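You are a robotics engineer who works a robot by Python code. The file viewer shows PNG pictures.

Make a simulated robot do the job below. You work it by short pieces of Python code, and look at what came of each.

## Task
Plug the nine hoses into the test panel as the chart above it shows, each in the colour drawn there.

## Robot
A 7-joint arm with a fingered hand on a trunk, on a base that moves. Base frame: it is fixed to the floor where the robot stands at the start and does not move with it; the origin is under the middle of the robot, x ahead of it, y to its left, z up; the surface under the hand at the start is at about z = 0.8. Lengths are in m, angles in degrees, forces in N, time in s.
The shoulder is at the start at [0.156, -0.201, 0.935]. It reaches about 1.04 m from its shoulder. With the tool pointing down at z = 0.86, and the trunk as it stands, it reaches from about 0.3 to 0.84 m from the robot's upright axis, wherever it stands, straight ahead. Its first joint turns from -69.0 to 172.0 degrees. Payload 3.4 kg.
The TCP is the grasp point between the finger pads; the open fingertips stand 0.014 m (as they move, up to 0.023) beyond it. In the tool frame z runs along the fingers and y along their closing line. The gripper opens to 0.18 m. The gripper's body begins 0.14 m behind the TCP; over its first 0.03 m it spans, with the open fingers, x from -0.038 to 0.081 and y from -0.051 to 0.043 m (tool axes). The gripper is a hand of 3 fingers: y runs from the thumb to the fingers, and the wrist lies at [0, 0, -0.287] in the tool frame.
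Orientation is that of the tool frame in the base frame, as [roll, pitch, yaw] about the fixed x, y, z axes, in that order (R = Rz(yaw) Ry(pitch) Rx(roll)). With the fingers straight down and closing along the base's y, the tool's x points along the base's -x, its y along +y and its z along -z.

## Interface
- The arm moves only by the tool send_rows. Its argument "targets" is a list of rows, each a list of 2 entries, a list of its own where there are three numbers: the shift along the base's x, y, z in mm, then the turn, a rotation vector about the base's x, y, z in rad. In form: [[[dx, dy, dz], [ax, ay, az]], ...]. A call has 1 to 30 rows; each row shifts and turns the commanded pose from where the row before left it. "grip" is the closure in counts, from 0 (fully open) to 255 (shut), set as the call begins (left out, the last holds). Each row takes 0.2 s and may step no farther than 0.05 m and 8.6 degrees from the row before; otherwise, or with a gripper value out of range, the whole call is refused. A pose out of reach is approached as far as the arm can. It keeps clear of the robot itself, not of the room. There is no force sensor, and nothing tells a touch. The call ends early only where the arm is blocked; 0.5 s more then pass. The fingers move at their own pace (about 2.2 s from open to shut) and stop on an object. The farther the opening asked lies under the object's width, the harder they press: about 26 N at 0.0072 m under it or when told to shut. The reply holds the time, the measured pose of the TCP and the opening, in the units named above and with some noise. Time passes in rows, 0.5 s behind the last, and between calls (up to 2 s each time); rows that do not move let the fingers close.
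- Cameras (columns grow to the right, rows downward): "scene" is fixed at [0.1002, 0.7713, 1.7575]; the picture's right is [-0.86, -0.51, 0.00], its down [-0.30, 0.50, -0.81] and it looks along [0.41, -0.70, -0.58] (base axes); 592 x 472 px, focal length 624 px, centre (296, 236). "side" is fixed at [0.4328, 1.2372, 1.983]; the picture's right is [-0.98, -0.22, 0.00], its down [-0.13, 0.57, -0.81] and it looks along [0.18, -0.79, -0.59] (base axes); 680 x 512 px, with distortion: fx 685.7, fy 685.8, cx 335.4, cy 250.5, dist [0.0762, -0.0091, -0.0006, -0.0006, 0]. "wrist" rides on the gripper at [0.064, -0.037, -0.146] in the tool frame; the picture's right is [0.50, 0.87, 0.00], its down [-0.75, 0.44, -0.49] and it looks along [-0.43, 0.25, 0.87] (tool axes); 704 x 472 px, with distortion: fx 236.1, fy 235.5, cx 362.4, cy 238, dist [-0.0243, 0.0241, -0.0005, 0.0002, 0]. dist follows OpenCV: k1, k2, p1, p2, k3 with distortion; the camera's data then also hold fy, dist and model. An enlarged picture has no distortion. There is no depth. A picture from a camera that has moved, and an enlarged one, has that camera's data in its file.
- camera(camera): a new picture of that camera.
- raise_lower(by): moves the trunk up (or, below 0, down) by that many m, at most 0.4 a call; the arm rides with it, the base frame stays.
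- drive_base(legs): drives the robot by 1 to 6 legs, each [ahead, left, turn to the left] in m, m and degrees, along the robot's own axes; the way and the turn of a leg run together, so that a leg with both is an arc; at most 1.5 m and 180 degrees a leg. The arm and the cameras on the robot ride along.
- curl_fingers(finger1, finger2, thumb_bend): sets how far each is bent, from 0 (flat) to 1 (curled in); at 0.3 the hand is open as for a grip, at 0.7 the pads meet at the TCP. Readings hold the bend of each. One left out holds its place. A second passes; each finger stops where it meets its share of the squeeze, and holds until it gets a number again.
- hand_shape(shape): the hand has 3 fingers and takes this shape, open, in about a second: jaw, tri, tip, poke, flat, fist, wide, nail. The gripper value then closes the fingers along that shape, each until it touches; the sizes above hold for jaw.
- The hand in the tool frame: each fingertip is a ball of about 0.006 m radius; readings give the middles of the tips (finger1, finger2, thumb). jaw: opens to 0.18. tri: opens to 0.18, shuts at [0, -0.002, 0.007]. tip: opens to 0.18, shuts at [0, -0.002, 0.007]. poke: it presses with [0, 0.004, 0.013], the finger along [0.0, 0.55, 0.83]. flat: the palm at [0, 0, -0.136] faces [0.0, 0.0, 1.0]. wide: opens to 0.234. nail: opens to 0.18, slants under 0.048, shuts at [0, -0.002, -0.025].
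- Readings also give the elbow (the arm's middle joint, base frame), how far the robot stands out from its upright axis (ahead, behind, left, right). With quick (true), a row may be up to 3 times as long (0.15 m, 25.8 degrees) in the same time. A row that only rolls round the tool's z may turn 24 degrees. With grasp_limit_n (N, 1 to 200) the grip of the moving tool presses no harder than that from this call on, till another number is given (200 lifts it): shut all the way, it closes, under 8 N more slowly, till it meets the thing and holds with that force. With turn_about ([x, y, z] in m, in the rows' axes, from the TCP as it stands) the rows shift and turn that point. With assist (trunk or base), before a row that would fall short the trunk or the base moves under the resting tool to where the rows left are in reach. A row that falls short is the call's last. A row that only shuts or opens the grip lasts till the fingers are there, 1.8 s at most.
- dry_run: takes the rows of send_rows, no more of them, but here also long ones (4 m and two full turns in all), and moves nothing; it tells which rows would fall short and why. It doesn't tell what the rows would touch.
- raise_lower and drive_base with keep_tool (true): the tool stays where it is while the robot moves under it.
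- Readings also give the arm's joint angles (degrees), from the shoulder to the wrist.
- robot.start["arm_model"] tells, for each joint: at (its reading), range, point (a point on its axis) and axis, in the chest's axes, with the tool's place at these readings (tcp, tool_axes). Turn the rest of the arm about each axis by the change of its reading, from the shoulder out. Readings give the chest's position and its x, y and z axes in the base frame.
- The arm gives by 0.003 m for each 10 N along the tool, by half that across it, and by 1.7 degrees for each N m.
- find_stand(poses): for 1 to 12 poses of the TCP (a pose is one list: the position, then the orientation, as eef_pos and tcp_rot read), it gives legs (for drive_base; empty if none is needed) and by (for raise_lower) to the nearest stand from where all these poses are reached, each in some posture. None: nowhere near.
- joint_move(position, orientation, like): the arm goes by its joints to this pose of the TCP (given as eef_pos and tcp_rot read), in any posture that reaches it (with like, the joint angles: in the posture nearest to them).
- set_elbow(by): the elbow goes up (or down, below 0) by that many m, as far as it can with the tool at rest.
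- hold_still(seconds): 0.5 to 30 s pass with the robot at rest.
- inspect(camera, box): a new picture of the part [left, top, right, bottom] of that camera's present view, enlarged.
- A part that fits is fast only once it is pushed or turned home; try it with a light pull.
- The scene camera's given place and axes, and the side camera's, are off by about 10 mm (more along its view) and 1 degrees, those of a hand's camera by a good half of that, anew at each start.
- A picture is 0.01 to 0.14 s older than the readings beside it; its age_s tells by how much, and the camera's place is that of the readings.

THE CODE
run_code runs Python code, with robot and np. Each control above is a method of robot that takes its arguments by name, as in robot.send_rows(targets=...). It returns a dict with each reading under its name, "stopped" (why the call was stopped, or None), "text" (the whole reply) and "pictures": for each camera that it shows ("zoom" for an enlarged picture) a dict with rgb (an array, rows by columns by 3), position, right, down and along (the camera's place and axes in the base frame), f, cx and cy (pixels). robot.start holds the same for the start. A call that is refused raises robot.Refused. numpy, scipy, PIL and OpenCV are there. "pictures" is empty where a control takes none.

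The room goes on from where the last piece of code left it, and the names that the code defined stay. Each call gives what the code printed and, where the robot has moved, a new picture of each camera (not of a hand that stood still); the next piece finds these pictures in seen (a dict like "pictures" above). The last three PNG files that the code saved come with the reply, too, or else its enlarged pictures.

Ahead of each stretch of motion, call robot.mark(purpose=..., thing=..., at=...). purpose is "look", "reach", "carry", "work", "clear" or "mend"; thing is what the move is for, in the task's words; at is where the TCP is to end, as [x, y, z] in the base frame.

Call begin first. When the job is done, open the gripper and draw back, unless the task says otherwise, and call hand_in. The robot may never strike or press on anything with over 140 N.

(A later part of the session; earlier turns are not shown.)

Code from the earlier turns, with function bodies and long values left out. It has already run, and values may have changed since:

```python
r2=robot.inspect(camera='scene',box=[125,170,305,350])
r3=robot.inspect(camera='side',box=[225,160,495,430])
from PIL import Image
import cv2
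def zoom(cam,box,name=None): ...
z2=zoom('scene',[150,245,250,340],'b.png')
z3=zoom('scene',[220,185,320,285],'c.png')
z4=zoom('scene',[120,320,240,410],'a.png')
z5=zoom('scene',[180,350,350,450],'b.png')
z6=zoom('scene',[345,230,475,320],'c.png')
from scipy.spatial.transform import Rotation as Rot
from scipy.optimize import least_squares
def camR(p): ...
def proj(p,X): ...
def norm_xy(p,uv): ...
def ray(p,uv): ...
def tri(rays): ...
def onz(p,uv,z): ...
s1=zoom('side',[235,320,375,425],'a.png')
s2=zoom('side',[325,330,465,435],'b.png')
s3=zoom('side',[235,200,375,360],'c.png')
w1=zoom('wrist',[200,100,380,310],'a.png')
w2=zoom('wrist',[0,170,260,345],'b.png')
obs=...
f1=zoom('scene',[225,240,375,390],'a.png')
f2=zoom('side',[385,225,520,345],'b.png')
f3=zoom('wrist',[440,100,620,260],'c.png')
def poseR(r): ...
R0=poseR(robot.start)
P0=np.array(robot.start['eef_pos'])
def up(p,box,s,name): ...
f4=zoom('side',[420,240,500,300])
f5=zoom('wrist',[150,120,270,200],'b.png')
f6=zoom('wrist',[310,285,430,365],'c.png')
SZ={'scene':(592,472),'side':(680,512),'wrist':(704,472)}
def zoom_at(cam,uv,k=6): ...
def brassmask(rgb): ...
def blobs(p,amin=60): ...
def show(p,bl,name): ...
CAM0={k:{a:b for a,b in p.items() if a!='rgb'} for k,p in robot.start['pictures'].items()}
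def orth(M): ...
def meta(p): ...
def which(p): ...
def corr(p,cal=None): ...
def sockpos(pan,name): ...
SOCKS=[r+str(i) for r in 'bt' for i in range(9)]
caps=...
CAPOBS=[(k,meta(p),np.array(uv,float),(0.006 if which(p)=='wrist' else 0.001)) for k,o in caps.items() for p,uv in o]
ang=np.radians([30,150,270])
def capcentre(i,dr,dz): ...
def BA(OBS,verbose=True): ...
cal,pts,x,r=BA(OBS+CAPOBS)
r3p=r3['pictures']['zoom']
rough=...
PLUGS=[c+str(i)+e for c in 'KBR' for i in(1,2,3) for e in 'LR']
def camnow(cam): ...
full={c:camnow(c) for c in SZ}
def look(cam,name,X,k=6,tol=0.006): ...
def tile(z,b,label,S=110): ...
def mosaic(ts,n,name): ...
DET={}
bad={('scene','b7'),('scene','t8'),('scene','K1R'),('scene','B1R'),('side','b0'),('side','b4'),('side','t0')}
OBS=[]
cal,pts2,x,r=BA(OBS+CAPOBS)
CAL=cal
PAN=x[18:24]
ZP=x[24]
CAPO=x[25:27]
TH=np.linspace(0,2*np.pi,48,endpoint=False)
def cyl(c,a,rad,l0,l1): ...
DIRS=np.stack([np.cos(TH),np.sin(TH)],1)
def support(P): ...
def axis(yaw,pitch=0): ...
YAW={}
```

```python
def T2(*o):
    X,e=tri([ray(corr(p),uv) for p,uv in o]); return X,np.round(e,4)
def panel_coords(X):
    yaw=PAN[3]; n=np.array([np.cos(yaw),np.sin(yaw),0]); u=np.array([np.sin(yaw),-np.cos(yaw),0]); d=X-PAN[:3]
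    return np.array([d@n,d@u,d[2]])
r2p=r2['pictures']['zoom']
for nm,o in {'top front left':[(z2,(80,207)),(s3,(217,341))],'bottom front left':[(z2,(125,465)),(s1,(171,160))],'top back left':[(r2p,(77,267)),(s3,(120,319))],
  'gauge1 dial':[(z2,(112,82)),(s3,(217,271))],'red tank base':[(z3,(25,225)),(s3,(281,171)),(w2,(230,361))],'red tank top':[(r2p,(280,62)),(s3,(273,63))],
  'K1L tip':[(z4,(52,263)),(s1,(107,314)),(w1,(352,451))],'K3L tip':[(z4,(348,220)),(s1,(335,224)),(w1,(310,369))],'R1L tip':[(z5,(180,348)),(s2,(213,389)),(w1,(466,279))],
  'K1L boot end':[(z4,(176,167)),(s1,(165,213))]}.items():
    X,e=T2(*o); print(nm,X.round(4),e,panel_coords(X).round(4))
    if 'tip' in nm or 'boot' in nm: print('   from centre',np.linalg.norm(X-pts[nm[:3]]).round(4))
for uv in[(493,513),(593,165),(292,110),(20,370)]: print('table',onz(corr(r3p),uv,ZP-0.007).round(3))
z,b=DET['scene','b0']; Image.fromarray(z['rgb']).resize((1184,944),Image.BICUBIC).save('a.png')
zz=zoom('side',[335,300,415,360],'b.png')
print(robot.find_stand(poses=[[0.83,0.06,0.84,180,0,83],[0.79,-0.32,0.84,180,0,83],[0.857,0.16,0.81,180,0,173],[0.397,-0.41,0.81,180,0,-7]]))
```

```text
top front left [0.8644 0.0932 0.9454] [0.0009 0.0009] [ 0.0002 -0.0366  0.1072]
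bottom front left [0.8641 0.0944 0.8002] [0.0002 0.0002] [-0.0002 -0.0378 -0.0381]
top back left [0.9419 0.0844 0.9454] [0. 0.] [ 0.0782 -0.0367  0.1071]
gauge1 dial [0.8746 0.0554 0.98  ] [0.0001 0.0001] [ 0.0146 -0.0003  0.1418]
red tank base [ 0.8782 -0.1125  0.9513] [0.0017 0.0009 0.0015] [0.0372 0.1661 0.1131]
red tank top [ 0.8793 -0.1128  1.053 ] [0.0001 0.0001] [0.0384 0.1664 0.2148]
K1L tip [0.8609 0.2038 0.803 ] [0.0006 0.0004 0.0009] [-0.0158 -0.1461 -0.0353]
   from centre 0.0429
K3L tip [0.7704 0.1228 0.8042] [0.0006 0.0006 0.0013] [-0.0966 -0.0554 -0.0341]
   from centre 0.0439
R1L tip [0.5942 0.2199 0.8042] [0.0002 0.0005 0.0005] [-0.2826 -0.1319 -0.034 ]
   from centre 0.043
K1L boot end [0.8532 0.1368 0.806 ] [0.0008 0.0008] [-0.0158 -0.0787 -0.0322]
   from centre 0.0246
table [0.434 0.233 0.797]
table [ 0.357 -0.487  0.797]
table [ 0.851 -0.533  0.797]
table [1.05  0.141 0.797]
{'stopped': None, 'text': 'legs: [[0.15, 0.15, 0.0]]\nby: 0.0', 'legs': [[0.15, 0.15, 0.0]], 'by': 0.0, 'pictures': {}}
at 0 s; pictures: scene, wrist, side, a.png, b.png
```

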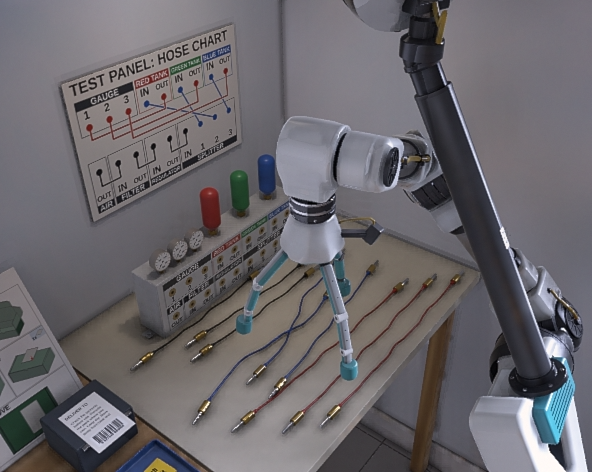

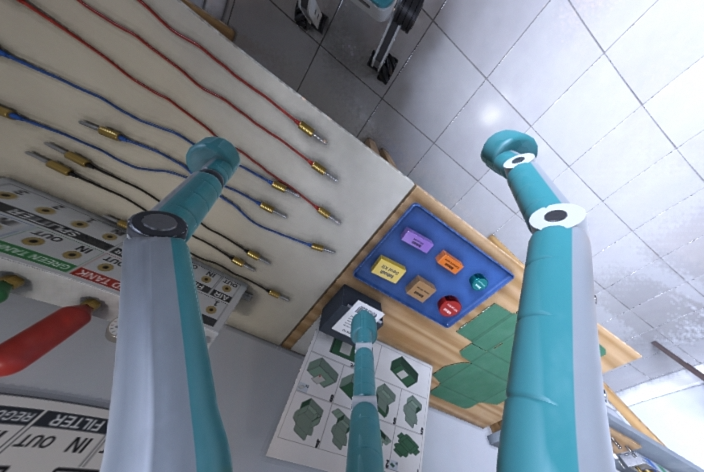

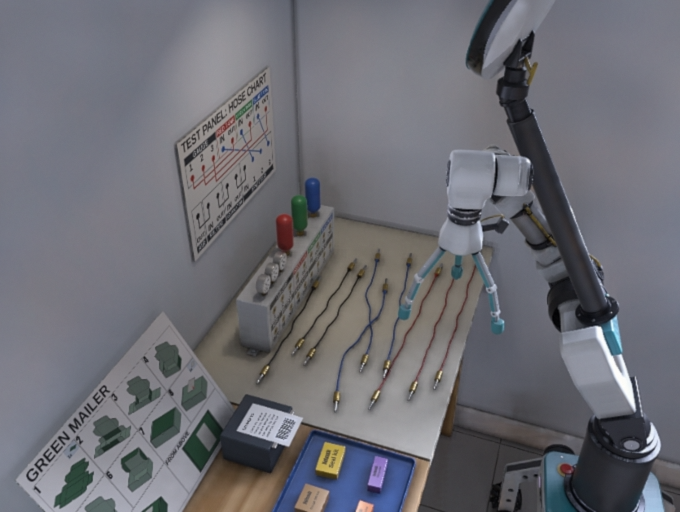

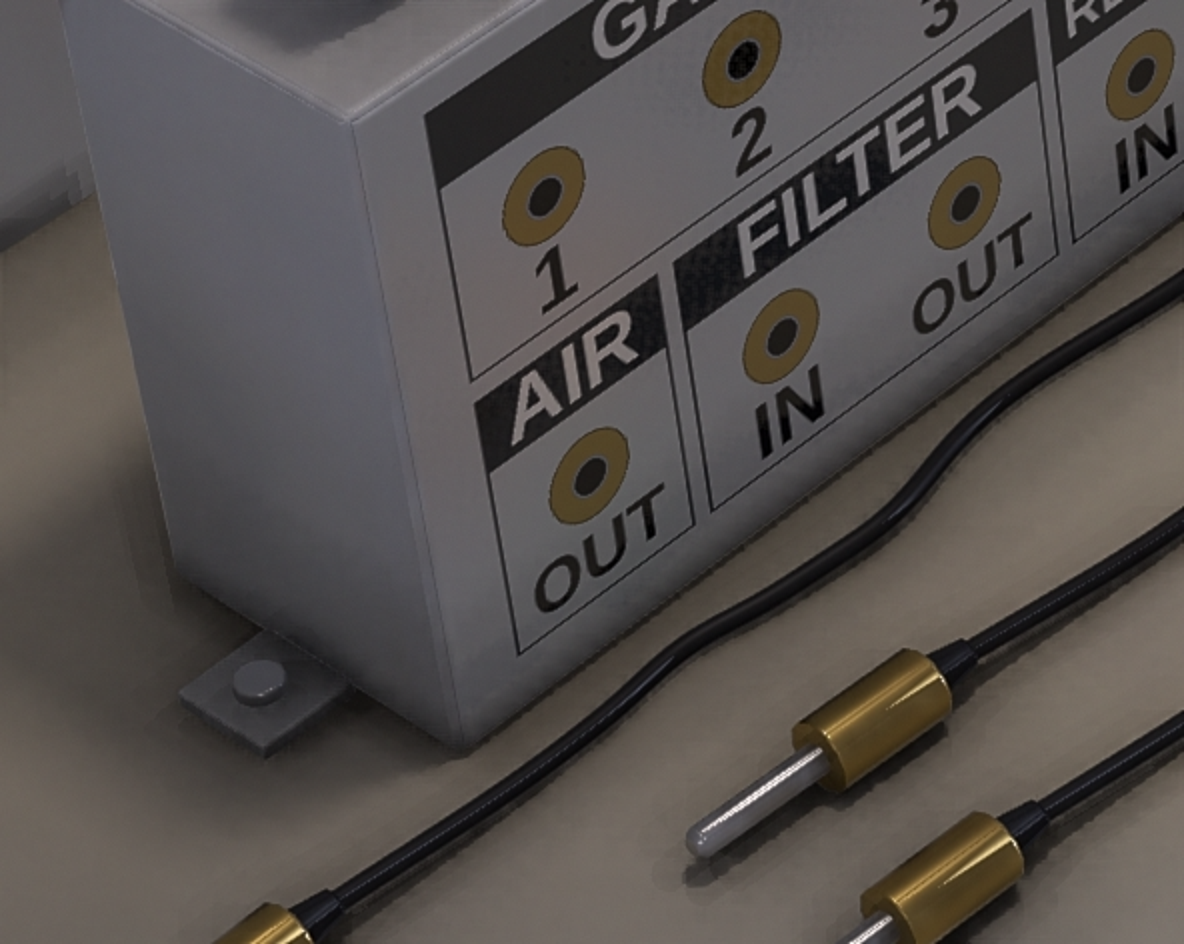

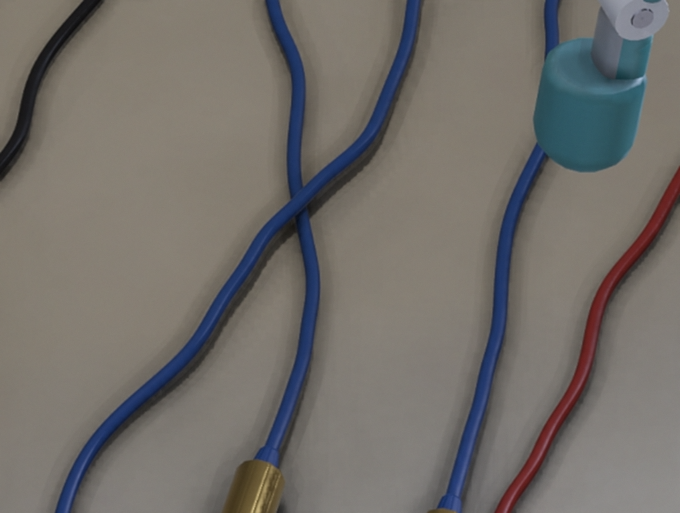

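```python
robot.mark(purpose='reach',thing='black hose plug',at=[0.765,0.065,0.815])
r=robot.curl_fingers(finger1=0.62,finger2=0.62,thumb_bend=0.0)
print(r['text'])
h1=zoom('scene',[240,215,400,385],'a.png')
h2=zoom('side',[400,200,540,345],'b.png')
```

```text
time_s: 2.4
eef_pos: [0.4426, 0.1897, 1.1193]
tcp_rot: [180.0, -0.2, 179.9]
gripper_width: 0.1384
shape: fingers
bend: [0.62, 0.62, 0.05]
fingertips: [[0.0213, 0.013, 0.0074], [-0.0213, 0.0137, 0.0081], [-0.0005, -0.137, -0.0155]]
joint angles: [168.1, -6.2, -67.6, 69.3, 136.7, -115.1, 7.0]
elbow: [0.3892, -0.13, 1.2348]
trunk travel left (down, up): [-0.05, 0.492]
robot x, y, heading: [0.0022, 0.0031, 0.3]
stands out: [0.514, 0.255, 0.235, 0.267]
chest position: [0.1448, -0.0009, 0.9425]
chest axes: [[0.8851, 0.0005, -0.4654], [0.0, 1.0, 0.001], [0.4654, -0.0009, 0.8851]]
at 2 s; pictures: scene, wrist, side, a.png, b.png
```

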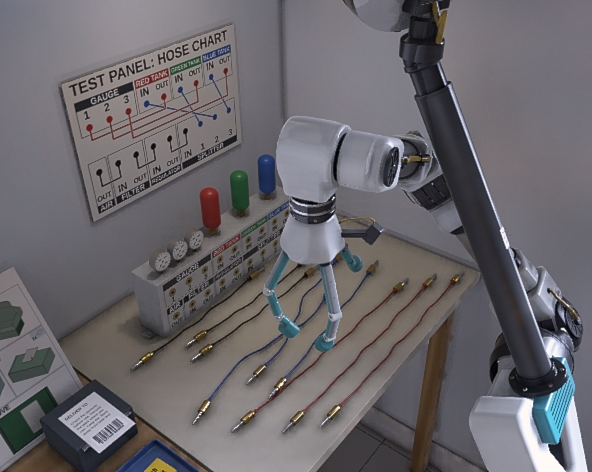

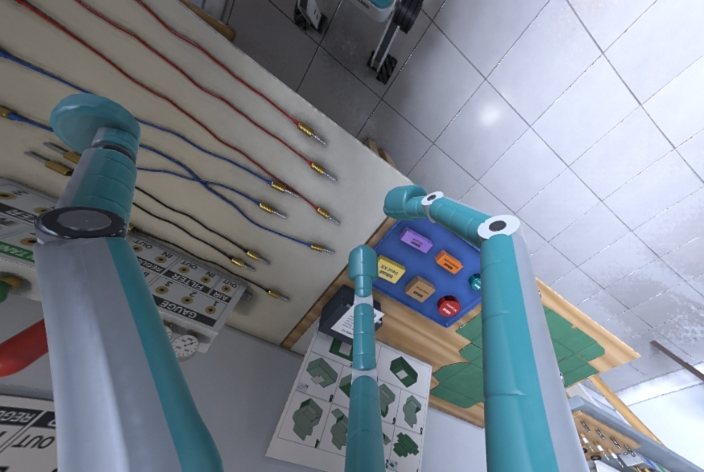

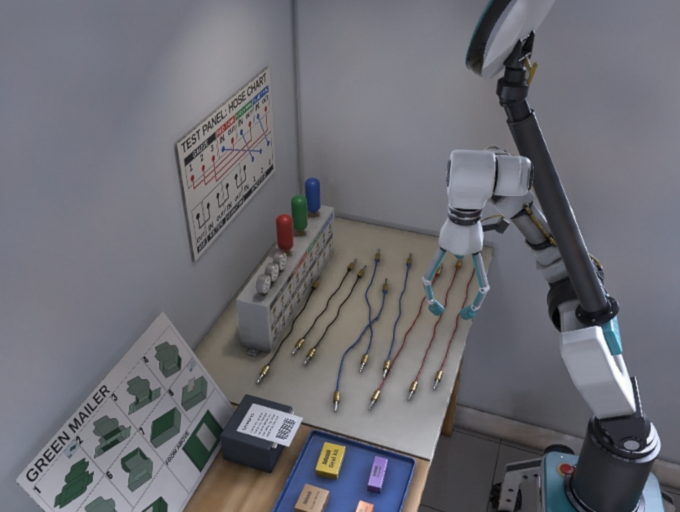

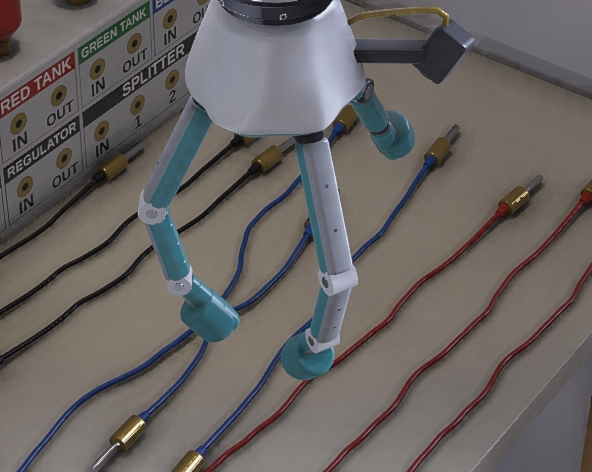

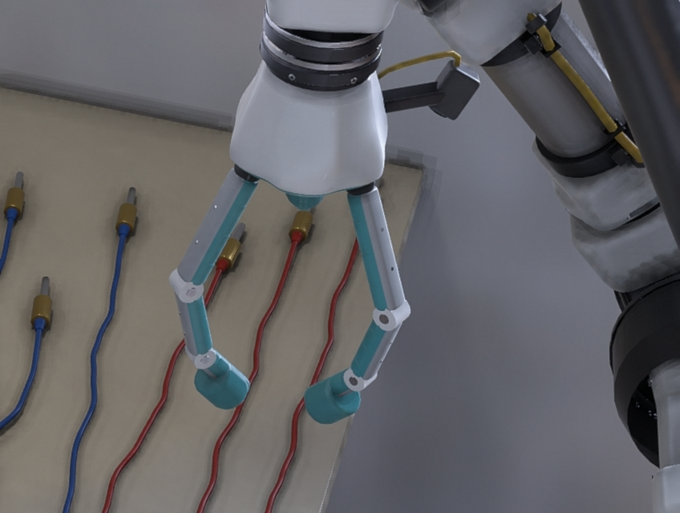

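```python
g1=zoom('scene',[262,280,352,360]); g2=zoom('side',[412,270,502,330]); g3=zoom('wrist',[335,170,475,290])
RR=poseR(r); PP=np.array(r['eef_pos']); tp=np.array(r['fingertips'])@RR.T+PP
for g,fn in((g1,'a'),(g2,'b'),(g3,'c')):
    q=corr(g); im=cv2.resize(g['rgb'],None,fx=1.6,fy=1.6,interpolation=cv2.INTER_CUBIC)
    for t in tp[:2]:
        u=proj(q,t)[0]*1.6; rad=0.006*q['f']/((t-q['position'])@q['along'])*1.6
        cv2.circle(im,tuple(int(v) for v in u),int(rad),(255,255,0),1)
    Image.fromarray(im).save(fn+'.png')
for nm,o in {'f1 knuckle':[(h1,(337,282)),(h2,(391,316))],'f2 knuckle':[(h1,(152,210)),(h2,(187,287))],'f1 dist':[(h1,(322,342)),(h2,(360,378))],'f2 dist':[(h1,(180,283)),(h2,(204,358))],
  'f1 base':[(h1,(313,137)),(h2,(362,190))],'f2 base':[(h1,(202,103)),(h2,(246,175))]}.items():
    X,e=T2(*o); t=(X-PP)@RR; print(nm,t.round(4),np.hypot(*t[:2]).round(4),e)
for i in range(6):
    c=robot.camera(camera='wrist'); print({k:c.get(k) for k in('time_s','eef_pos','tcp_rot')},c['pictures']['wrist']['position'],c['pictures']['wrist']['along'])
```

```text
f1 knuckle [ 0.0536  0.031  -0.066 ] 0.0619 [0.0001 0.0001]
f2 knuckle [-0.0526  0.0326 -0.0672] 0.0618 [0.0004 0.0004]
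f1 dist [ 0.0429  0.025  -0.0164] 0.0497 [0.0005 0.0005]
f2 dist [-0.0406  0.0277 -0.018 ] 0.0491 [0.0006 0.0006]
f1 base [ 0.0299  0.0145 -0.1326] 0.0332 [0.0008 0.0008]
f2 base [-0.0288  0.0197 -0.135 ] 0.0349 [0.0001 0.0001]
{'time_s': None, 'eef_pos': None, 'tcp_rot': None} [0.3786 0.1504 1.2634] [ 0.4241  0.247  -0.8713]
{'time_s': None, 'eef_pos': None, 'tcp_rot': None} [0.3786 0.1504 1.2634] [ 0.4241  0.247  -0.8713]
{'time_s': None, 'eef_pos': None, 'tcp_rot': None} [0.3786 0.1504 1.2634] [ 0.4241  0.247  -0.8713]
{'time_s': None, 'eef_pos': None, 'tcp_rot': None} [0.3786 0.1504 1.2634] [ 0.4241  0.247  -0.8713]
{'time_s': None, 'eef_pos': None, 'tcp_rot': None} [0.3786 0.1504 1.2634] [ 0.4241  0.247  -0.8713]
{'time_s': None, 'eef_pos': None, 'tcp_rot': None} [0.3786 0.1504 1.2634] [ 0.4241  0.247  -0.8713]
at 2 s; pictures: a.png, b.png, c.png
```

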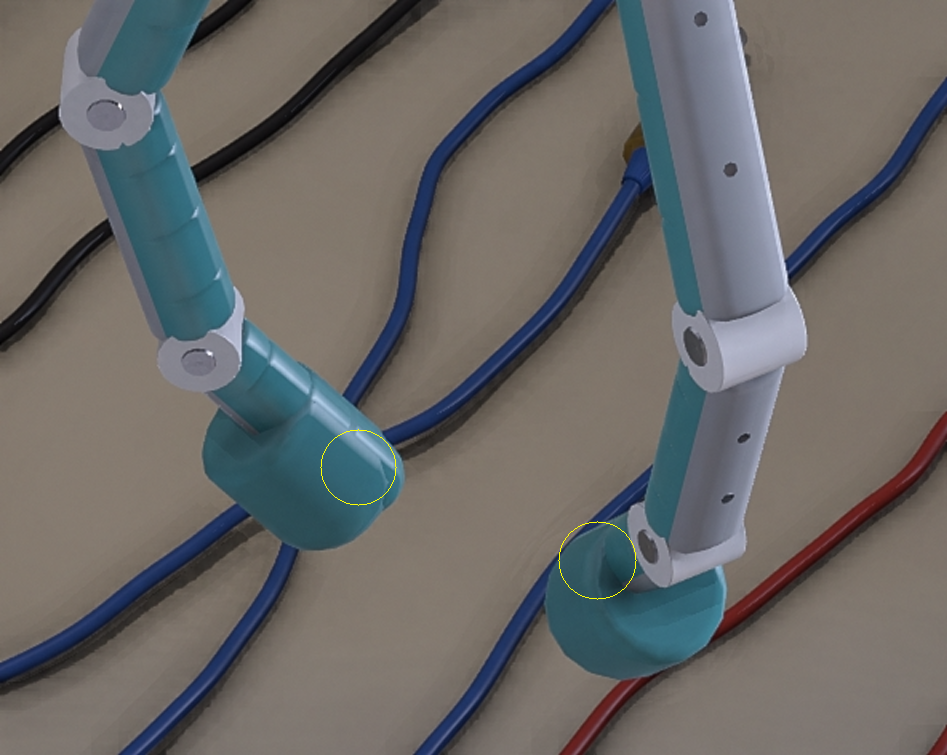

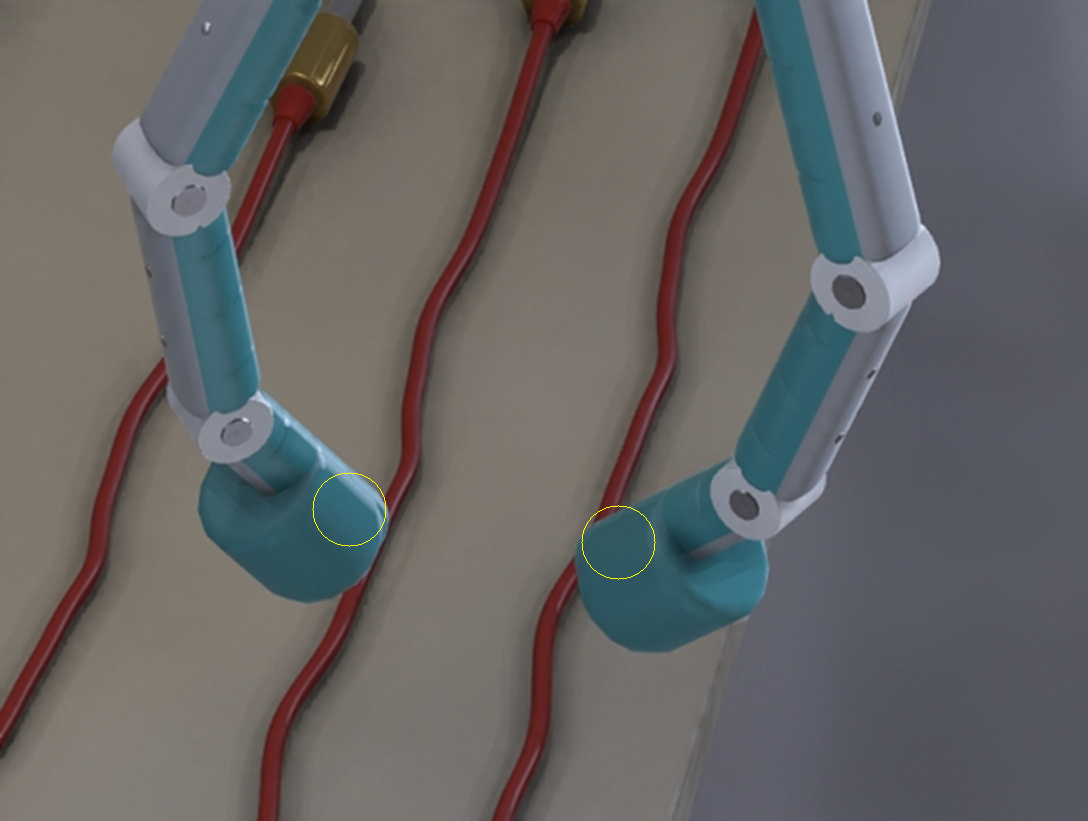

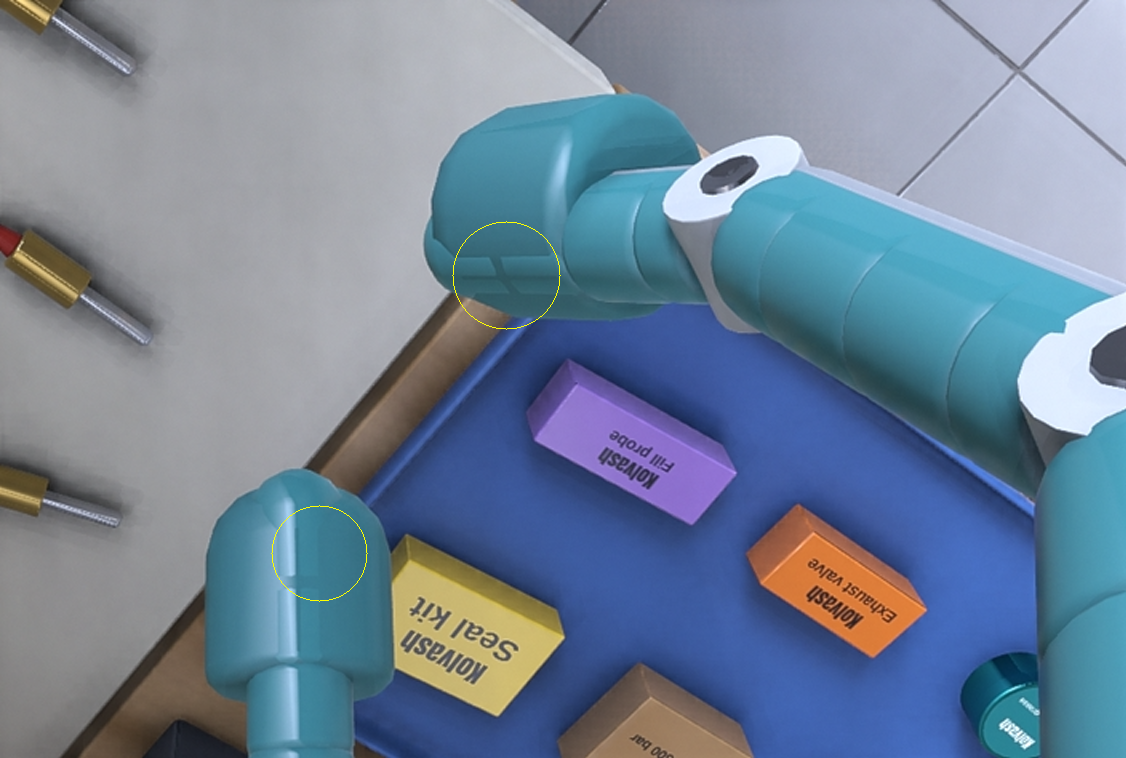

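```python
g4=zoom('wrist',[400,170,540,265])
def tealmask(rgb):
    h=cv2.cvtColor(cv2.GaussianBlur(rgb,(0,0),0.6),cv2.COLOR_RGB2HSV).astype(int)
    return ((h[...,0]>82)&(h[...,0]<101)&(h[...,1]>70)).astype(np.uint8)
def sil(p,c,rad,a0,a1):
    m=tealmask(p['rgb']); m=cv2.morphologyEx(m,cv2.MORPH_OPEN,np.ones((3,3),np.uint8))
    yy,xx=np.nonzero(m); k=np.hypot(xx-c[0],yy-c[1])<rad; P=np.c_[xx[k],yy[k]].astype(float)
    an=np.radians(np.arange(a0,a1+1,10)); D=np.c_[np.cos(an),np.sin(an)]
    return D,(P@D.T).max(0)+0.5
# (picture, finger, state, centre, radius, range of outward normals in the picture)
SIL=[(f1,0,0,(450,407),45,-20,200),(f1,1,0,(120,265),42,0,220),(f2,0,0,(531,432),45,-30,190),(f2,1,0,(135,373),45,0,220),(f4,2,0,(313,280),70,-10,190),
 (f6,1,0,(316,245),120,170,370),(f3,0,0,(294,163),95,160,340),(f5,2,0,(368,215),175,170,360),
 (g1,1,1,(190,283),80,-30,190),(g1,0,1,(397,372),65,0,190),(g2,1,1,(182,325),75,-20,190),(g2,0,1,(420,352),70,0,210),(g3,1,1,(187,365),85,170,370),(g3,0,1,(350,130),100,130,310)]
SILD=[(meta(p),i,st,*sil(p,c,rad,a0,a1)) for p,i,st,c,rad,a0,a1 in SIL]
Image.fromarray(g4['rgb']).save('a.png')
Image.fromarray(np.hstack([tealmask(g1['rgb'])*255,tealmask(g3['rgb'])[:472]*255])).save('b.png')
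f7=zoom('scene',[240,215,400,385])
```

```text
at 2 s; pictures: a.png, b.png
```

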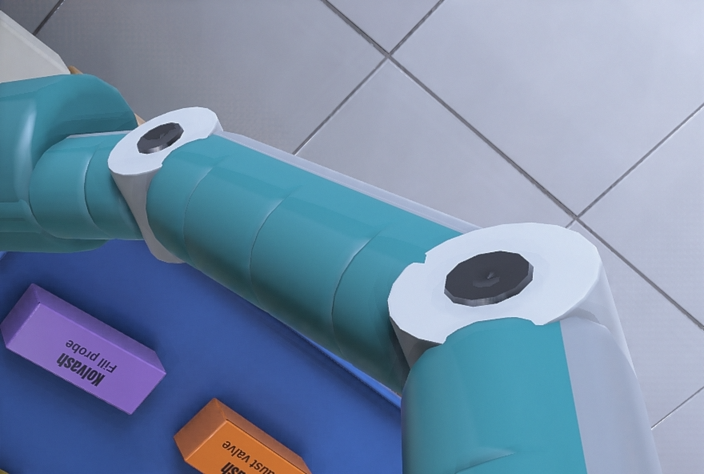

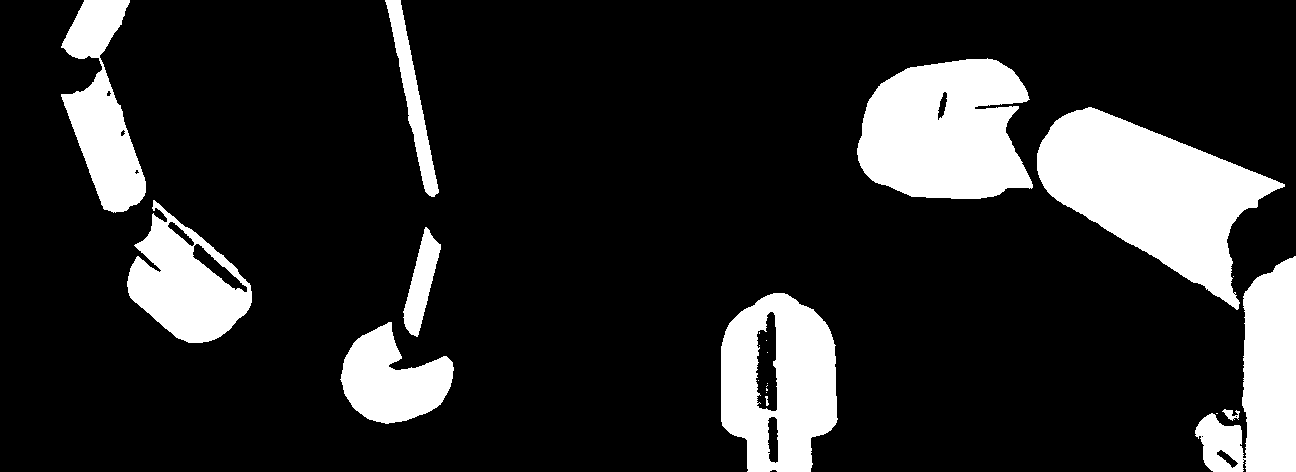

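```python
DISC=[(g1,1,1,'k',-1,(106/1.6,115/1.6)),(g1,1,1,'d',-1,(198/1.6,362/1.6)),(g1,0,1,'k',1,(695/1.6,346/1.6)),(g1,0,1,'d',1,(647/1.6,544/1.6)),
 (g2,1,1,'k',-1,(189/1.6,200/1.6)),(g2,1,1,'d',-1,(237/1.6,432/1.6)),(g2,0,1,'k',1,(849/1.6,292/1.6)),(g2,0,1,'d',1,(744/1.6,505/1.6)),
 (g4,0,1,'d',-1,(159,136)),(g4,0,1,'k',-1,(489,275)),(f3,0,0,'d',-1,(321,176)),(f3,0,0,'k',-1,(432,341)),(w2,2,0,'k',1,(405,139)),
 (f1,1,0,'k',-1,(161,149)),(f1,1,0,'d',-1,(132,230)),(f1,0,0,'k',1,(410,248)),(f1,0,0,'d',1,(429,353)),
 (f2,1,0,'k',-1,(204,237)),(f2,1,0,'d',-1,(161,329)),(f2,0,0,'k',1,(497,278)),(f2,0,0,'d',1,(514,381))]
DISC=[(meta(d[0]),)+d[1:] for d in DISC]
t_=np.radians(29.5); MR0=np.array([[.5,.866025,0],[0,0,0],[-np.sin(t_)*.866025,np.sin(t_)*.5,np.cos(t_)]]); MR0[1]=np.cross(MR0[2],MR0[0]); MP0=np.array([0.064,-0.037,-0.146])
def wcam(p,P,R,c):
    q=dict(p); q['position']=P+R@(MP0+c[:3]@MR0); M=Rot.from_rotvec(c[3:]).as_matrix().T@MR0@R.T; q['right'],q['down'],q['along']=M; return q
def fb(i): 
    return np.array([np.cos(ang[i]),np.sin(ang[i]),0]),np.array([-np.sin(ang[i]),np.cos(ang[i]),0]),np.array([0,0,1.])
SPH=np.array([[np.cos(a)*np.cos(b),np.sin(a)*np.cos(b),np.sin(b)] for a in np.linspace(0,2*np.pi,20,endpoint=False) for b in np.linspace(-1.5,1.5,11)])
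def cappts(i,rb,zb,inc,cp,ball=True):
    Rc,o,s0,s1,rho0,rho1,rball=cp; er,et,ez=fb(i); a=-np.sin(inc)*er+np.cos(inc)*ez; n=np.cos(inc)*er+np.sin(inc)*ez; B=rb*er+zb*ez
    prof=[(Rc-rho1+rho1*np.cos(t),s1-rho1+rho1*np.sin(t)) for t in np.linspace(0,np.pi/2,6)]+[(Rc-rho0+rho0*np.cos(t),s0+rho0-rho0*np.sin(t)) for t in np.linspace(0,np.pi/2,4)]
    ring=np.outer(np.cos(TH),n)+np.outer(np.sin(TH),et)
    P=[B+o*n+s*a+r_*ring for r_,s in prof]
    if ball: P.append(B+rball*SPH)
    return np.vstack(P)
names=PLUGS
xs=np.r_[CAL['scene'],CAL['side'],np.zeros(6),PAN,ZP,np.zeros(6), .079,-.069,.094,-.027,.062,-.0665,.0494,-.0172,.0085,.008, .0125,.006,-.017,.004,.002,.003,.006]
xs=np.r_[xs,np.concatenate([pts[n][:2] for n in names])]
Pm=np.array([0.4429,0.1881,1.1175]); Rm=Rot.from_euler('xyz',[180,-0.13,179.9],degrees=True).as_matrix()
TIP={0:(0.096,0.007),1:(0.025,0.0074)}
def unp(x):
    cal={'scene':x[:6],'side':x[6:12],'wrist':x[12:18]}; P=Pm+x[25:28]; R=Rot.from_rotvec(x[28:31]).as_matrix()@Rm
    J={(0,'k'):x[31:33],(0,'d'):x[33:35],(1,'k'):x[35:37],(1,'d'):x[37:39]}; w={'k':x[39],'d':x[40]}; cp=x[41:48]
    pt={n:np.r_[x[48+2*i:50+2*i],x[24]] for i,n in enumerate(names)}
    for s in SOCKS: pt[s]=sockpos(x[18:24],s)
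    return cal,P,R,J,w,cp,pt
def res(x,parts=False):
    cal,P,R,J,w,cp,pt=unp(x); C=lambda p: wcam(p,P,R,cal['wrist']) if which(p)=='wrist' else corr(p,cal)
    a=[(proj(C(p),pt[n])[0]-uv)/p['f']/s for n,p,uv,s in OBS]; b=[];c=[]
    for p,i,st,j,sg,uv in DISC:
        er,et,ez=fb(i); X=P+R@(J[st,j][0]*er+J[st,j][1]*ez+sg*w[j]*et); q=C(p); d=(X-q['position'])@q['along']
        b.append((proj(q,X)[0]-uv)/p['f']*d/0.0004)
    for p,i,st,D,s in SILD:
        inc=np.arctan2(J[st,'d'][0]-TIP[st][0],TIP[st][1]-J[st,'d'][1]); X=cappts(i,*TIP[st],inc,cp)@R.T+P; q=C(p); d=(X[0]-q['position'])@q['along']
        c.append(((proj(q,X)@D.T).max(0)-s)/p['f']*d/0.0008)
    pr=[cal[k]/np.array([sp,sp,sp*1.6,sa,sa,sa]) for k,sp,sa in(('scene',.007,.012),('side',.007,.012),('wrist',.004,.007))]+[x[25:28]/0.0007,x[28:31]/0.002,[(cp[6]-.006)/.0004]]
    if parts: return a,b,c
    return np.concatenate(a+b+c+pr)
s=least_squares(res,xs,loss='soft_l1',x_scale=0.01,max_nfev=40); XS=s.x
cal,P,R,J,w,cp,pt=unp(s.x); sd=np.sqrt(np.diag(np.linalg.inv(s.jac.T@s.jac)))
for k in cal: print(k,(cal[k][:3]*1000).round(1),np.degrees(cal[k][3:]).round(2))
print('sd wrist',sd[12:18].round(4)); print('panel',s.x[18:24].round(4),sd[18:24].round(4),'zp',s.x[24].round(4)); print(J,w); print('cap',(cp*1000).round(1),(sd[41:48]*1000).round(1))
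a,b,c=res(s.x,True); print(np.sqrt(np.mean(np.square(a))),np.round(b,1).tolist(),[np.sqrt(np.mean(v**2)).round(1) for v in c])
inc=np.arctan2(J[1,'d'][0]-.025,.0074-J[1,'d'][1]); print('inc',np.degrees(inc),'lowest',cappts(0,.025,.0074,inc,cp)[:,2].max())
```

```text
scene [-6.9  3.3  0.6] [ 0.62 -0.83  0.16]
side [-2.9  1.7 -0.6] [ 0.23 -0.27 -0.22]
wrist [ 1.  -0.8 -2.8] [ 0.09 -0.25  1.04]
sd wrist [0.0003 0.0003 0.0005 0.0012 0.0016 0.0012]
panel [ 0.8568  0.0551  0.8423 -0.1197  0.0479  0.0659] [0.0017 0.0013 0.0015 0.0024 0.0002 0.0002] zp 0.8076
{(0, 'k'): array([ 0.07650844, -0.0795792 ]), (0, 'd'): array([ 0.09195947, -0.03082823]), (1, 'k'): array([ 0.06181181, -0.07117513]), (1, 'd'): array([ 0.04938552, -0.0211563 ])} {'k': np.float64(0.007427706675611404), 'd': np.float64(0.006491083779590726)}
cap [ 11.7   5.3 -19.8   5.2   2.8   8.4   6.5] [0.2 0.3 2.2 1.  3.  1.7 0.2]
0.28792372511857434 [[-0.5, -0.3], [-0.0, -0.2], [-0.5, 0.0], [0.6, 1.1], [-1.0, -0.3], [-1.8, -0.1], [-1.1, -0.2], [-0.9, 0.1], [-0.4, -0.4], [-0.4, -0.6], [-0.3, 1.1], [0.7, -0.5], [3.8, 0.4], [0.2, 0.1], [0.8, -0.1], [0.1, -1.0], [-0.8, 0.4], [-0.2, 0.1], [1.7, 0.4], [1.2, 0.1], [1.4, -0.3]] [np.float64(0.4), np.float64(0.6), np.float64(0.4), np.float64(0.5), np.float64(0.4), np.float64(0.3), np.float64(0.4), np.float64(1.0), np.float64(0.5), np.float64(0.3), np.float64(0.6), np.float64(0.5), np.float64(0.3), np.float64(0.2)]
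inc 40.49551773889681 lowest 0.018941980992094355
at 2 s; pictures: none, as the robot has not moved
```

```python
CAL={k:v.copy() for k,v in cal.items()}; PAN=XS[18:24].copy(); ZP=XS[24]; CP=cp.copy(); pts.update(pt)
from scipy.optimize import fsolve
def finger(r,z=0.0072):
    def fk(v):
        a1=v[0]; a2=a1-v[1]; a3=a2-(0.863*v[1]-np.radians(5.0))
        K=np.array([.035,-.1352])+.0694*np.array([np.sin(a1),np.cos(a1)]); D=K+.0514*np.array([np.sin(a2),np.cos(a2)]); T=D+.0377*np.array([np.sin(a3),np.cos(a3)])
        return K,D,T,-a3
    v=fsolve(lambda v:fk(v)[2]-[r,z],[.4,.6]); return fk(v)
for r_ in(.025,.02,.015,.007): K,D,T,inc=finger(r_); print(r_,K.round(4),D.round(4),np.degrees(inc).round(1),cappts(0,r_,.0072,inc,CP)[:,2].max().round(4))
def fingerpts(i,r,z=.0072):
    K,D,T,inc=finger(r,z); er,et,ez=fb(i); P=[cappts(i,r,z,inc,CP)]
    for Jn,rad,w_ in((K,.0075,.0075),(D,.0065,.0065)):
        c=Jn[0]*er+Jn[1]*ez; ring=rad*(np.outer(np.cos(TH),er)+np.outer(np.sin(TH),ez)); P+=[c+ring+w_*et,c+ring-w_*et]
    return P
from scipy.spatial import ConvexHull
for al in(-10,0,5,10):
    a=np.radians(al); Dn=np.array([0,-np.sin(a),np.cos(a)]); Fw=np.array([0,np.cos(a),np.sin(a)])
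    for gap in(0,.001):
        for r_ in np.arange(.022,.008,-.0001):
            P=fingerpts(0,r_); cap=P[0]; low=(cap@Dn).max(); h=low+gap-.007
            d=np.hypot(cap[:,0],cap@Dn-h); j=d.argmin()
            if d[j]<=.007: break
        c=cap[j]; fw=c@Fw
        print('tilt',al,'gap',gap,'r',round(r_,4),'phi',np.degrees(np.arctan2(h-c@Dn,c[0])).round(0),'contact',c.round(4),'low',low.round(4),'ahead cap/knuckle/dist',[round(1000*((p@Fw).max()-fw),1) for p in(P[0],np.vstack(P[1:3]),np.vstack(P[3:]))],'thumb clear',round(low-(np.array([0,-.137,-.0155])@Dn+.009),4))
```

```text
0.025 [ 0.062  -0.0713] [ 0.0496 -0.0214] 40.7 0.0188
0.02 [ 0.0593 -0.0702] [ 0.0453 -0.0207] 42.2 0.019
0.015 [ 0.0564 -0.0692] [ 0.0409 -0.0202] 43.4 0.0191
0.007 [ 0.0514 -0.0678] [ 0.0335 -0.0196] 44.7 0.0193
tilt -10 gap 0 r 0.0139 phi 33.0 contact [0.0058 0.007  0.0091] low 0.021 ahead cap/knuckle/dist [np.float64(20.2), np.float64(44.5), np.float64(26.8)] thumb clear 0.0511
tilt -10 gap 0.001 r 0.0134 phi 27.0 contact [0.0062 0.0067 0.0109] low 0.021 ahead cap/knuckle/dist [np.float64(20.5), np.float64(44.9), np.float64(27.1)] thumb clear 0.051
tilt 0 gap 0 r 0.0144 phi 26.0 contact [0.0063 0.0072 0.0091] low 0.0191 ahead cap/knuckle/dist [np.float64(18.9), np.float64(31.1), np.float64(21.9)] thumb clear 0.0256
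tilt 0 gap 0.001 r 0.0138 phi 19.0 contact [0.0066 0.0069 0.0109] low 0.0192 ahead cap/knuckle/dist [np.float64(18.9), np.float64(31.2), np.float64(21.9)] thumb clear 0.0257
tilt 5 gap 0 r 0.0146 phi 23.0 contact [0.0064 0.0073 0.0091] low 0.0181 ahead cap/knuckle/dist [np.float64(18.1), np.float64(24.2), np.float64(19.3)] thumb clear 0.0126
tilt 5 gap 0.001 r 0.014 phi 32.0 contact [0.0059 0.007  0.0091] low 0.0182 ahead cap/knuckle/dist [np.float64(18.1), np.float64(24.3), np.float64(19.3)] thumb clear 0.0127
tilt 10 gap 0 r 0.0147 phi 20.0 contact [0.0065 0.0074 0.0091] low 0.0171 ahead cap/knuckle/dist [np.float64(17.2), np.float64(17.2), np.float64(16.6)] thumb clear -0.0005
tilt 10 gap 0.001 r 0.0142 phi 29.0 contact [0.0061 0.0071 0.0091] low 0.0171 ahead cap/knuckle/dist [np.float64(17.3), np.float64(17.3), np.float64(16.6)] thumb clear -0.0004
at 2 s; pictures: none, as the robot has not moved
```

```python
from scipy.spatial.transform import Slerp
from scipy.interpolate import PchipInterpolator, CubicSpline
UP=np.array([0,0,1.])
def toolR(psi,al=7.,roll=0.):
    "pin heading psi (deg), back tilt al, roll about the pin"
    F=axis(np.radians(psi)); a=np.radians(al)
    y=F*np.cos(a)+UP*np.sin(a); z=F*np.sin(a)-UP*np.cos(a)
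    return Rot.from_rotvec(F*np.radians(roll)).as_matrix()@np.c_[np.cross(y,z),y,z]
def PN(): 
    y=PAN[3]; return np.array([np.cos(y),np.sin(y),0]),np.array([np.sin(y),-np.cos(y),0])
def from_panel(n,u,z):
    N,U=PN(); X=PAN[:3]+n*N+u*U; return np.array([X[0],X[1],z])
Pc=Pm.copy(); Rc=Rm.copy()
def rows_of(poses,P=None,R=None):
    P=Pc if P is None else P; R=Rc if R is None else R; rows=[]
    for p,r_ in poses:
        rows.append([((p-P)*1000).round(3).tolist(),Rot.from_matrix(r_@R.T).as_rotvec().round(6).tolist()]); P,R=p,r_
    return rows
def dry(poses):
    r=robot.dry_run(targets=rows_of(poses)); return r['text']
for n in PLUGS: print(n,pts[n].round(4),panel_coords(pts[n]).round(3),np.degrees(YAW[n]).round(1))
PSI=np.degrees(PAN[3])
def grasp_pose(c,psi,al=7.,back=0.0075,dz=0.,roll=0.):
    R=toolR(psi,al,roll); F=axis(np.radians(psi)); a=np.radians(al)
    low=0.0191-0.0002*al
    return c-F*(back+0.0073*np.cos(a)+0.0072*np.sin(a))+UP*(low-0.007+dz),R
g=grasp_pose(pts['K1L'],81)
print(dry([(g[0]+UP*.05,g[1]),g]))
for s_ in('b0','t0','b8','t8'):
    g=grasp_pose(sockpos(PAN,s_)-PN()[0]*.0125,PSI); print(s_,dry([(g[0]-PN()[0]*.06+UP*.02,g[1]),g]))
```

```text
K1L [0.8542 0.1591 0.8076] [-0.015 -0.103 -0.035] 83.5
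K1R [ 0.8171 -0.181   0.8076] [-0.011  0.239 -0.035] -96.2
K2L [0.7987 0.0517 0.8076] [-0.057  0.01  -0.035] 79.8
K2R [ 0.7398 -0.2856  0.8076] [-0.075  0.352 -0.035] -99.7
K3L [0.7621 0.078  0.8076] [-0.097 -0.011 -0.035] 80.6
K3R [ 0.7064 -0.2594  0.8076] [-0.112  0.33  -0.035] -99.2
B1L [0.6712 0.2    0.8076] [-0.202 -0.122 -0.035] 99.3
B1R [ 0.6292 -0.2119  0.8076] [-0.194  0.292 -0.035] -84.9
B2L [0.6322 0.0695 0.8076] [-0.225  0.012 -0.035] 87.4
B2R [ 0.6743 -0.3467  0.8076] [-0.133  0.421 -0.035] -86.0
B3L [0.5771 0.0768 0.8076] [-0.28   0.012 -0.035] 90.4
B3R [ 0.5824 -0.3456  0.8076] [-0.225  0.431 -0.035] -89.2
R1L [0.5858 0.1771 0.8076] [-0.284 -0.089 -0.035] 80.2
R1R [ 0.4974 -0.317   0.8076] [-0.312  0.412 -0.035] -99.8
R2L [0.5064 0.1309 0.8076] [-0.357 -0.033 -0.035] 83.1
R2R [ 0.4441 -0.3673  0.8076] [-0.359  0.469 -0.035] -97.4
R3L [0.4539 0.0834 0.8076] [-0.403  0.02  -0.035] 83.5
R3R [ 0.3921 -0.4144  0.8076] [-0.405  0.522 -0.035] -97.1
would fall short: row 1, 2 (row 1: joint 2 at its end (1 is at the shoulder); short by 0.067 m and 1.0 degrees; no clear posture reaches the last pose from here; it does with the base 0.1 m ahead and 0.0 to the left; it does with the tool turned by [9.0, -12.0, -1.0] degrees about the base axes; with assist the robot looks for a place from which the rows are in reach)
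fingertips at the last pose, as now bent (base frame): [[0.833, 0.162, 0.813], [0.874, 0.156, 0.813], [0.83, 0.009, 0.818]]
b0 every row is in reach
fingertips at the last pose, as now bent (base frame): [[0.845, 0.079, 0.848], [0.84, 0.037, 0.848], [0.692, 0.076, 0.852]]
t0 every row is in reach
fingertips at the last pose, as now bent (base frame): [[0.845, 0.079, 0.914], [0.84, 0.037, 0.914], [0.692, 0.076, 0.918]]
b8 every row is in reach
fingertips at the last pose, as now bent (base frame): [[0.799, -0.302, 0.848], [0.794, -0.343, 0.848], [0.646, -0.305, 0.852]]
t8 every row is in reach
fingertips at the last pose, as now bent (base frame): [[0.799, -0.302, 0.914], [0.794, -0.343, 0.914], [0.646, -0.305, 0.918]]
at 2 s; pictures: scene, wrist, side
```

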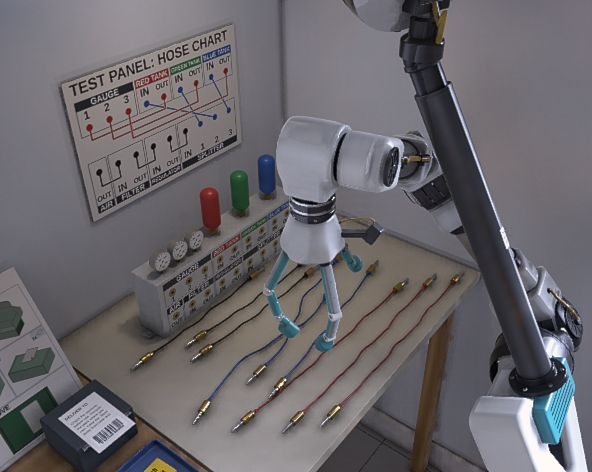

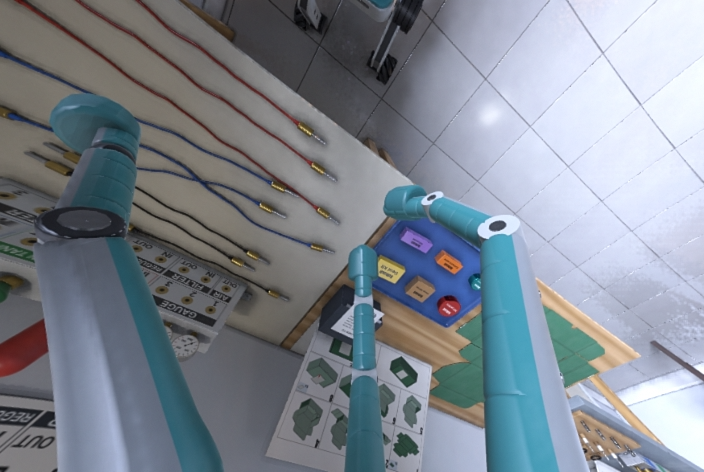

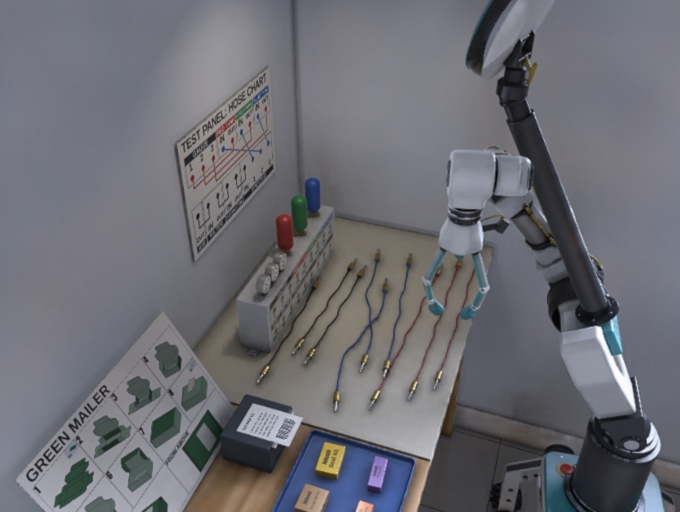

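```python
AM=robot.start['arm_model']; Q0=np.array(AM['at']); RNG=np.array(AM['range']); AP=np.array(AM['point']); AA=np.array(AM['axis']); AA/=np.linalg.norm(AA,axis=1)[:,None]
CH_P=np.array(robot.start['chest position']); CH_R=orth(np.array(robot.start['chest axes']).T); TA=orth(np.array(AM['tool_axes']).T)
def fk(q,chp=None,chr_=None):
    chp=CH_P if chp is None else chp; chr_=CH_R if chr_ is None else chr_
    R=np.eye(3); t=np.zeros(3); js=[]
    for i in range(7):
        js.append(R@AP[i]+t); Ri=Rot.from_rotvec(AA[i]*np.radians(q[i]-Q0[i])).as_matrix(); t=t+R@(AP[i]-Ri@AP[i]); R=R@Ri
    return chr_@(R@np.array(AM['tcp'])+t)+chp, chr_@R@TA, np.array(js)@chr_.T+chp
p,R_,js=fk(Q0); print(p,Rot.from_matrix(R_).as_euler('xyz',degrees=True),js.round(3))
def ik(P,R,shift,q0):
    def res(q):
        p,r_,js=fk(q,CH_P+shift); m=np.minimum(q-RNG[:,0],RNG[:,1]-q)
        return np.r_[(p-P)*1000,Rot.from_matrix(r_@R.T).as_rotvec()*500,np.exp(-m/12)*1.0,(q-q0)*0.0005]
    s=least_squares(res,np.clip(q0,RNG[:,0]+.5,RNG[:,1]-.5),bounds=(RNG[:,0],RNG[:,1]),max_nfev=60); q=s.x
    return q,np.linalg.norm(s.fun[:6]),np.minimum(q-RNG[:,0],RNG[:,1]-q).min(),fk(q,CH_P+shift)[2][3]
tests={'K1L':grasp_pose(pts['K1L'],81,dz=.04),'B1L':grasp_pose(pts['B1L'],99),'R3L':grasp_pose(pts['R3L'],83),'R3R':grasp_pose(pts['R3R'],-97),'K2R':grasp_pose(pts['K2R'],-99),'high':grasp_pose(np.array([.56,.17,1.07]),45)}
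for s_ in('t0','b0','t8'): tests[s_]=grasp_pose(sockpos(PAN,s_),PSI)
for sh in([.06,.06],[.08,.08],[.1,0],[.06,.12]):
    print(sh)
    for k,(P_,R_) in tests.items():
        q,e,m,el=ik(P_,R_,np.r_[sh,0],np.array([140,5,-40,60,120,-90,20.])); print('  ',k,q.round(0),round(e,1),round(m),el.round(2))
z=zoom('side',[400,230,680,512],'a.png'); z=zoom('wrist',[260,0,460,134],'b.png')
```

```text
[0.43947045 0.189523   1.12050737] [-179.99581426    0.2537722   179.99447841] [[ 0.158 -0.126  0.935]
 [ 0.158 -0.201  0.935]
 [ 0.23  -0.189  1.023]
 [ 0.389 -0.131  1.236]
 [ 0.399 -0.036  1.305]
 [ 0.438  0.19   1.408]
 [ 0.438  0.19   1.353]]
[0.06, 0.06]
   K1L [140.   3. -93.  60. 113. -93. -24.] 0.0 22 [ 0.58 -0.13  1.08]
   B1L [137.  14. -85. 101. 111. -88. -10.] 0.0 27 [ 0.58 -0.2   1.06]
   R3L [170.  32. -97. 144. 134. -63.  19.] 6.0 0 [ 0.43 -0.32  1.21]
   R3R [ 65. 147. -28. 144. 129. -73. 112.] 9.9 0 [ 0.05 -0.36  1.2 ]
   K2R [ 151.   53. -110.  103.  107.  -99.  146.] 0.0 16 [ 0.44 -0.43  1.07]
   high [ 161.   12.  -69.   93.  132. -107.   52.] 0.0 8 [ 0.49 -0.19  1.21]
   t0 [149.  12. -99.  71. 113. -95.  65.] 0.0 20 [ 0.55 -0.19  1.13]
   b0 [144.  15. -99.  79. 109. -91.  69.] 0.0 24 [ 0.56 -0.21  1.1 ]
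   t8 [ 154.   52. -104.   86.  106. -102.   40.] 0.0 13 [ 0.43 -0.43  1.08]
[0.08, 0.08]
   K1L [140.   9. -92.  70. 112. -93. -19.] 0.0 22 [ 0.59 -0.15  1.08]
   B1L [137.  17. -84. 107. 112. -88.  -7.] 0.0 27 [ 0.59 -0.21  1.06]
   R3L [170.  34. -94. 144. 137. -66.  18.] 25.5 0 [ 0.44 -0.31  1.2 ]
   R3R [ 70. 147. -33. 144. 126. -76. 109.] 7.8 0 [ 0.04 -0.35  1.18]
   K2R [ 152.   57. -110.  106.  106. -100.  145.] 0.0 15 [ 0.44 -0.43  1.06]
   high [ 161.   15.  -67.   97.  134. -108.   54.] 0.0 7 [ 0.5  -0.2   1.21]
   t0 [150.  17. -98.  79. 113. -95.  68.] 0.0 20 [ 0.56 -0.2   1.13]
   b0 [143.  20. -97.  86. 108. -92.  72.] 0.0 23 [ 0.57 -0.22  1.09]
   t8 [ 155.   56. -103.   89.  106. -103.   39.] 0.0 12 [ 0.43 -0.42  1.07]
[0.1, 0]
   K1L [138.   0. -89.  64. 110. -93. -15.] 0.0 22 [ 0.62 -0.17  1.07]
   B1L [136.   6. -83. 101. 110. -88.  -3.] 0.0 27 [ 0.62 -0.21  1.06]
   R3L [156.  22. -80. 144. 126. -70.  38.] 0.0 0 [ 0.54 -0.32  1.17]
   R3R [ 101.  113.  -28.  144.  133. -115.  139.] 61.9 0 [ 0.13 -0.56  1.  ]
   K2R [ 153.   52. -108.  113.  111.  -98.  156.] 0.0 16 [ 0.48 -0.48  1.08]
   high [ 161.    4.  -65.   90.  131. -107.   59.] 0.0 8 [ 0.53 -0.2   1.21]
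   t0 [150.   8. -96.  75. 114. -95.  73.] 0.0 20 [ 0.59 -0.23  1.14]
   b0 [144.  11. -97.  83. 109. -90.  78.] 0.0 25 [ 0.6  -0.24  1.1 ]
   t8 [ 155.   54. -100.   99.  109. -103.   52.] 0.0 12 [ 0.46 -0.49  1.08]
[0.06, 0.12]
   K1L [139.  12. -92.  67. 112. -94. -24.] 0.0 21 [ 0.57 -0.13  1.07]
   B1L [137.  22. -86. 107. 112. -88. -12.] 0.0 27 [ 0.56 -0.2   1.06]
   R3L [170.  41. -98. 144. 136. -71.  11.] 28.8 0 [ 0.41 -0.31  1.18]
   R3R [ 87. 129. -40. 140. 115. -95. 116.] 0.0 4 [ 0.03 -0.39  1.07]
   K2R [ 152.   57. -112.  100.  104. -100.  138.] 0.0 15 [ 0.42 -0.39  1.06]
   high [ 161.   21.  -69.   99.  135. -108.   50.] 0.0 7 [ 0.48 -0.19  1.2 ]
   t0 [ 150.   19. -100.   76.  113.  -95.   63.] 0.0 20 [ 0.54 -0.18  1.13]
   b0 [143.  23. -98.  84. 107. -92.  67.] 0.0 23 [ 0.55 -0.2   1.09]
   t8 [ 155.   55. -106.   80.  105. -103.   32.] 0.0 12 [ 0.42 -0.38  1.08]
at 2 s; pictures: a.png, b.png
```

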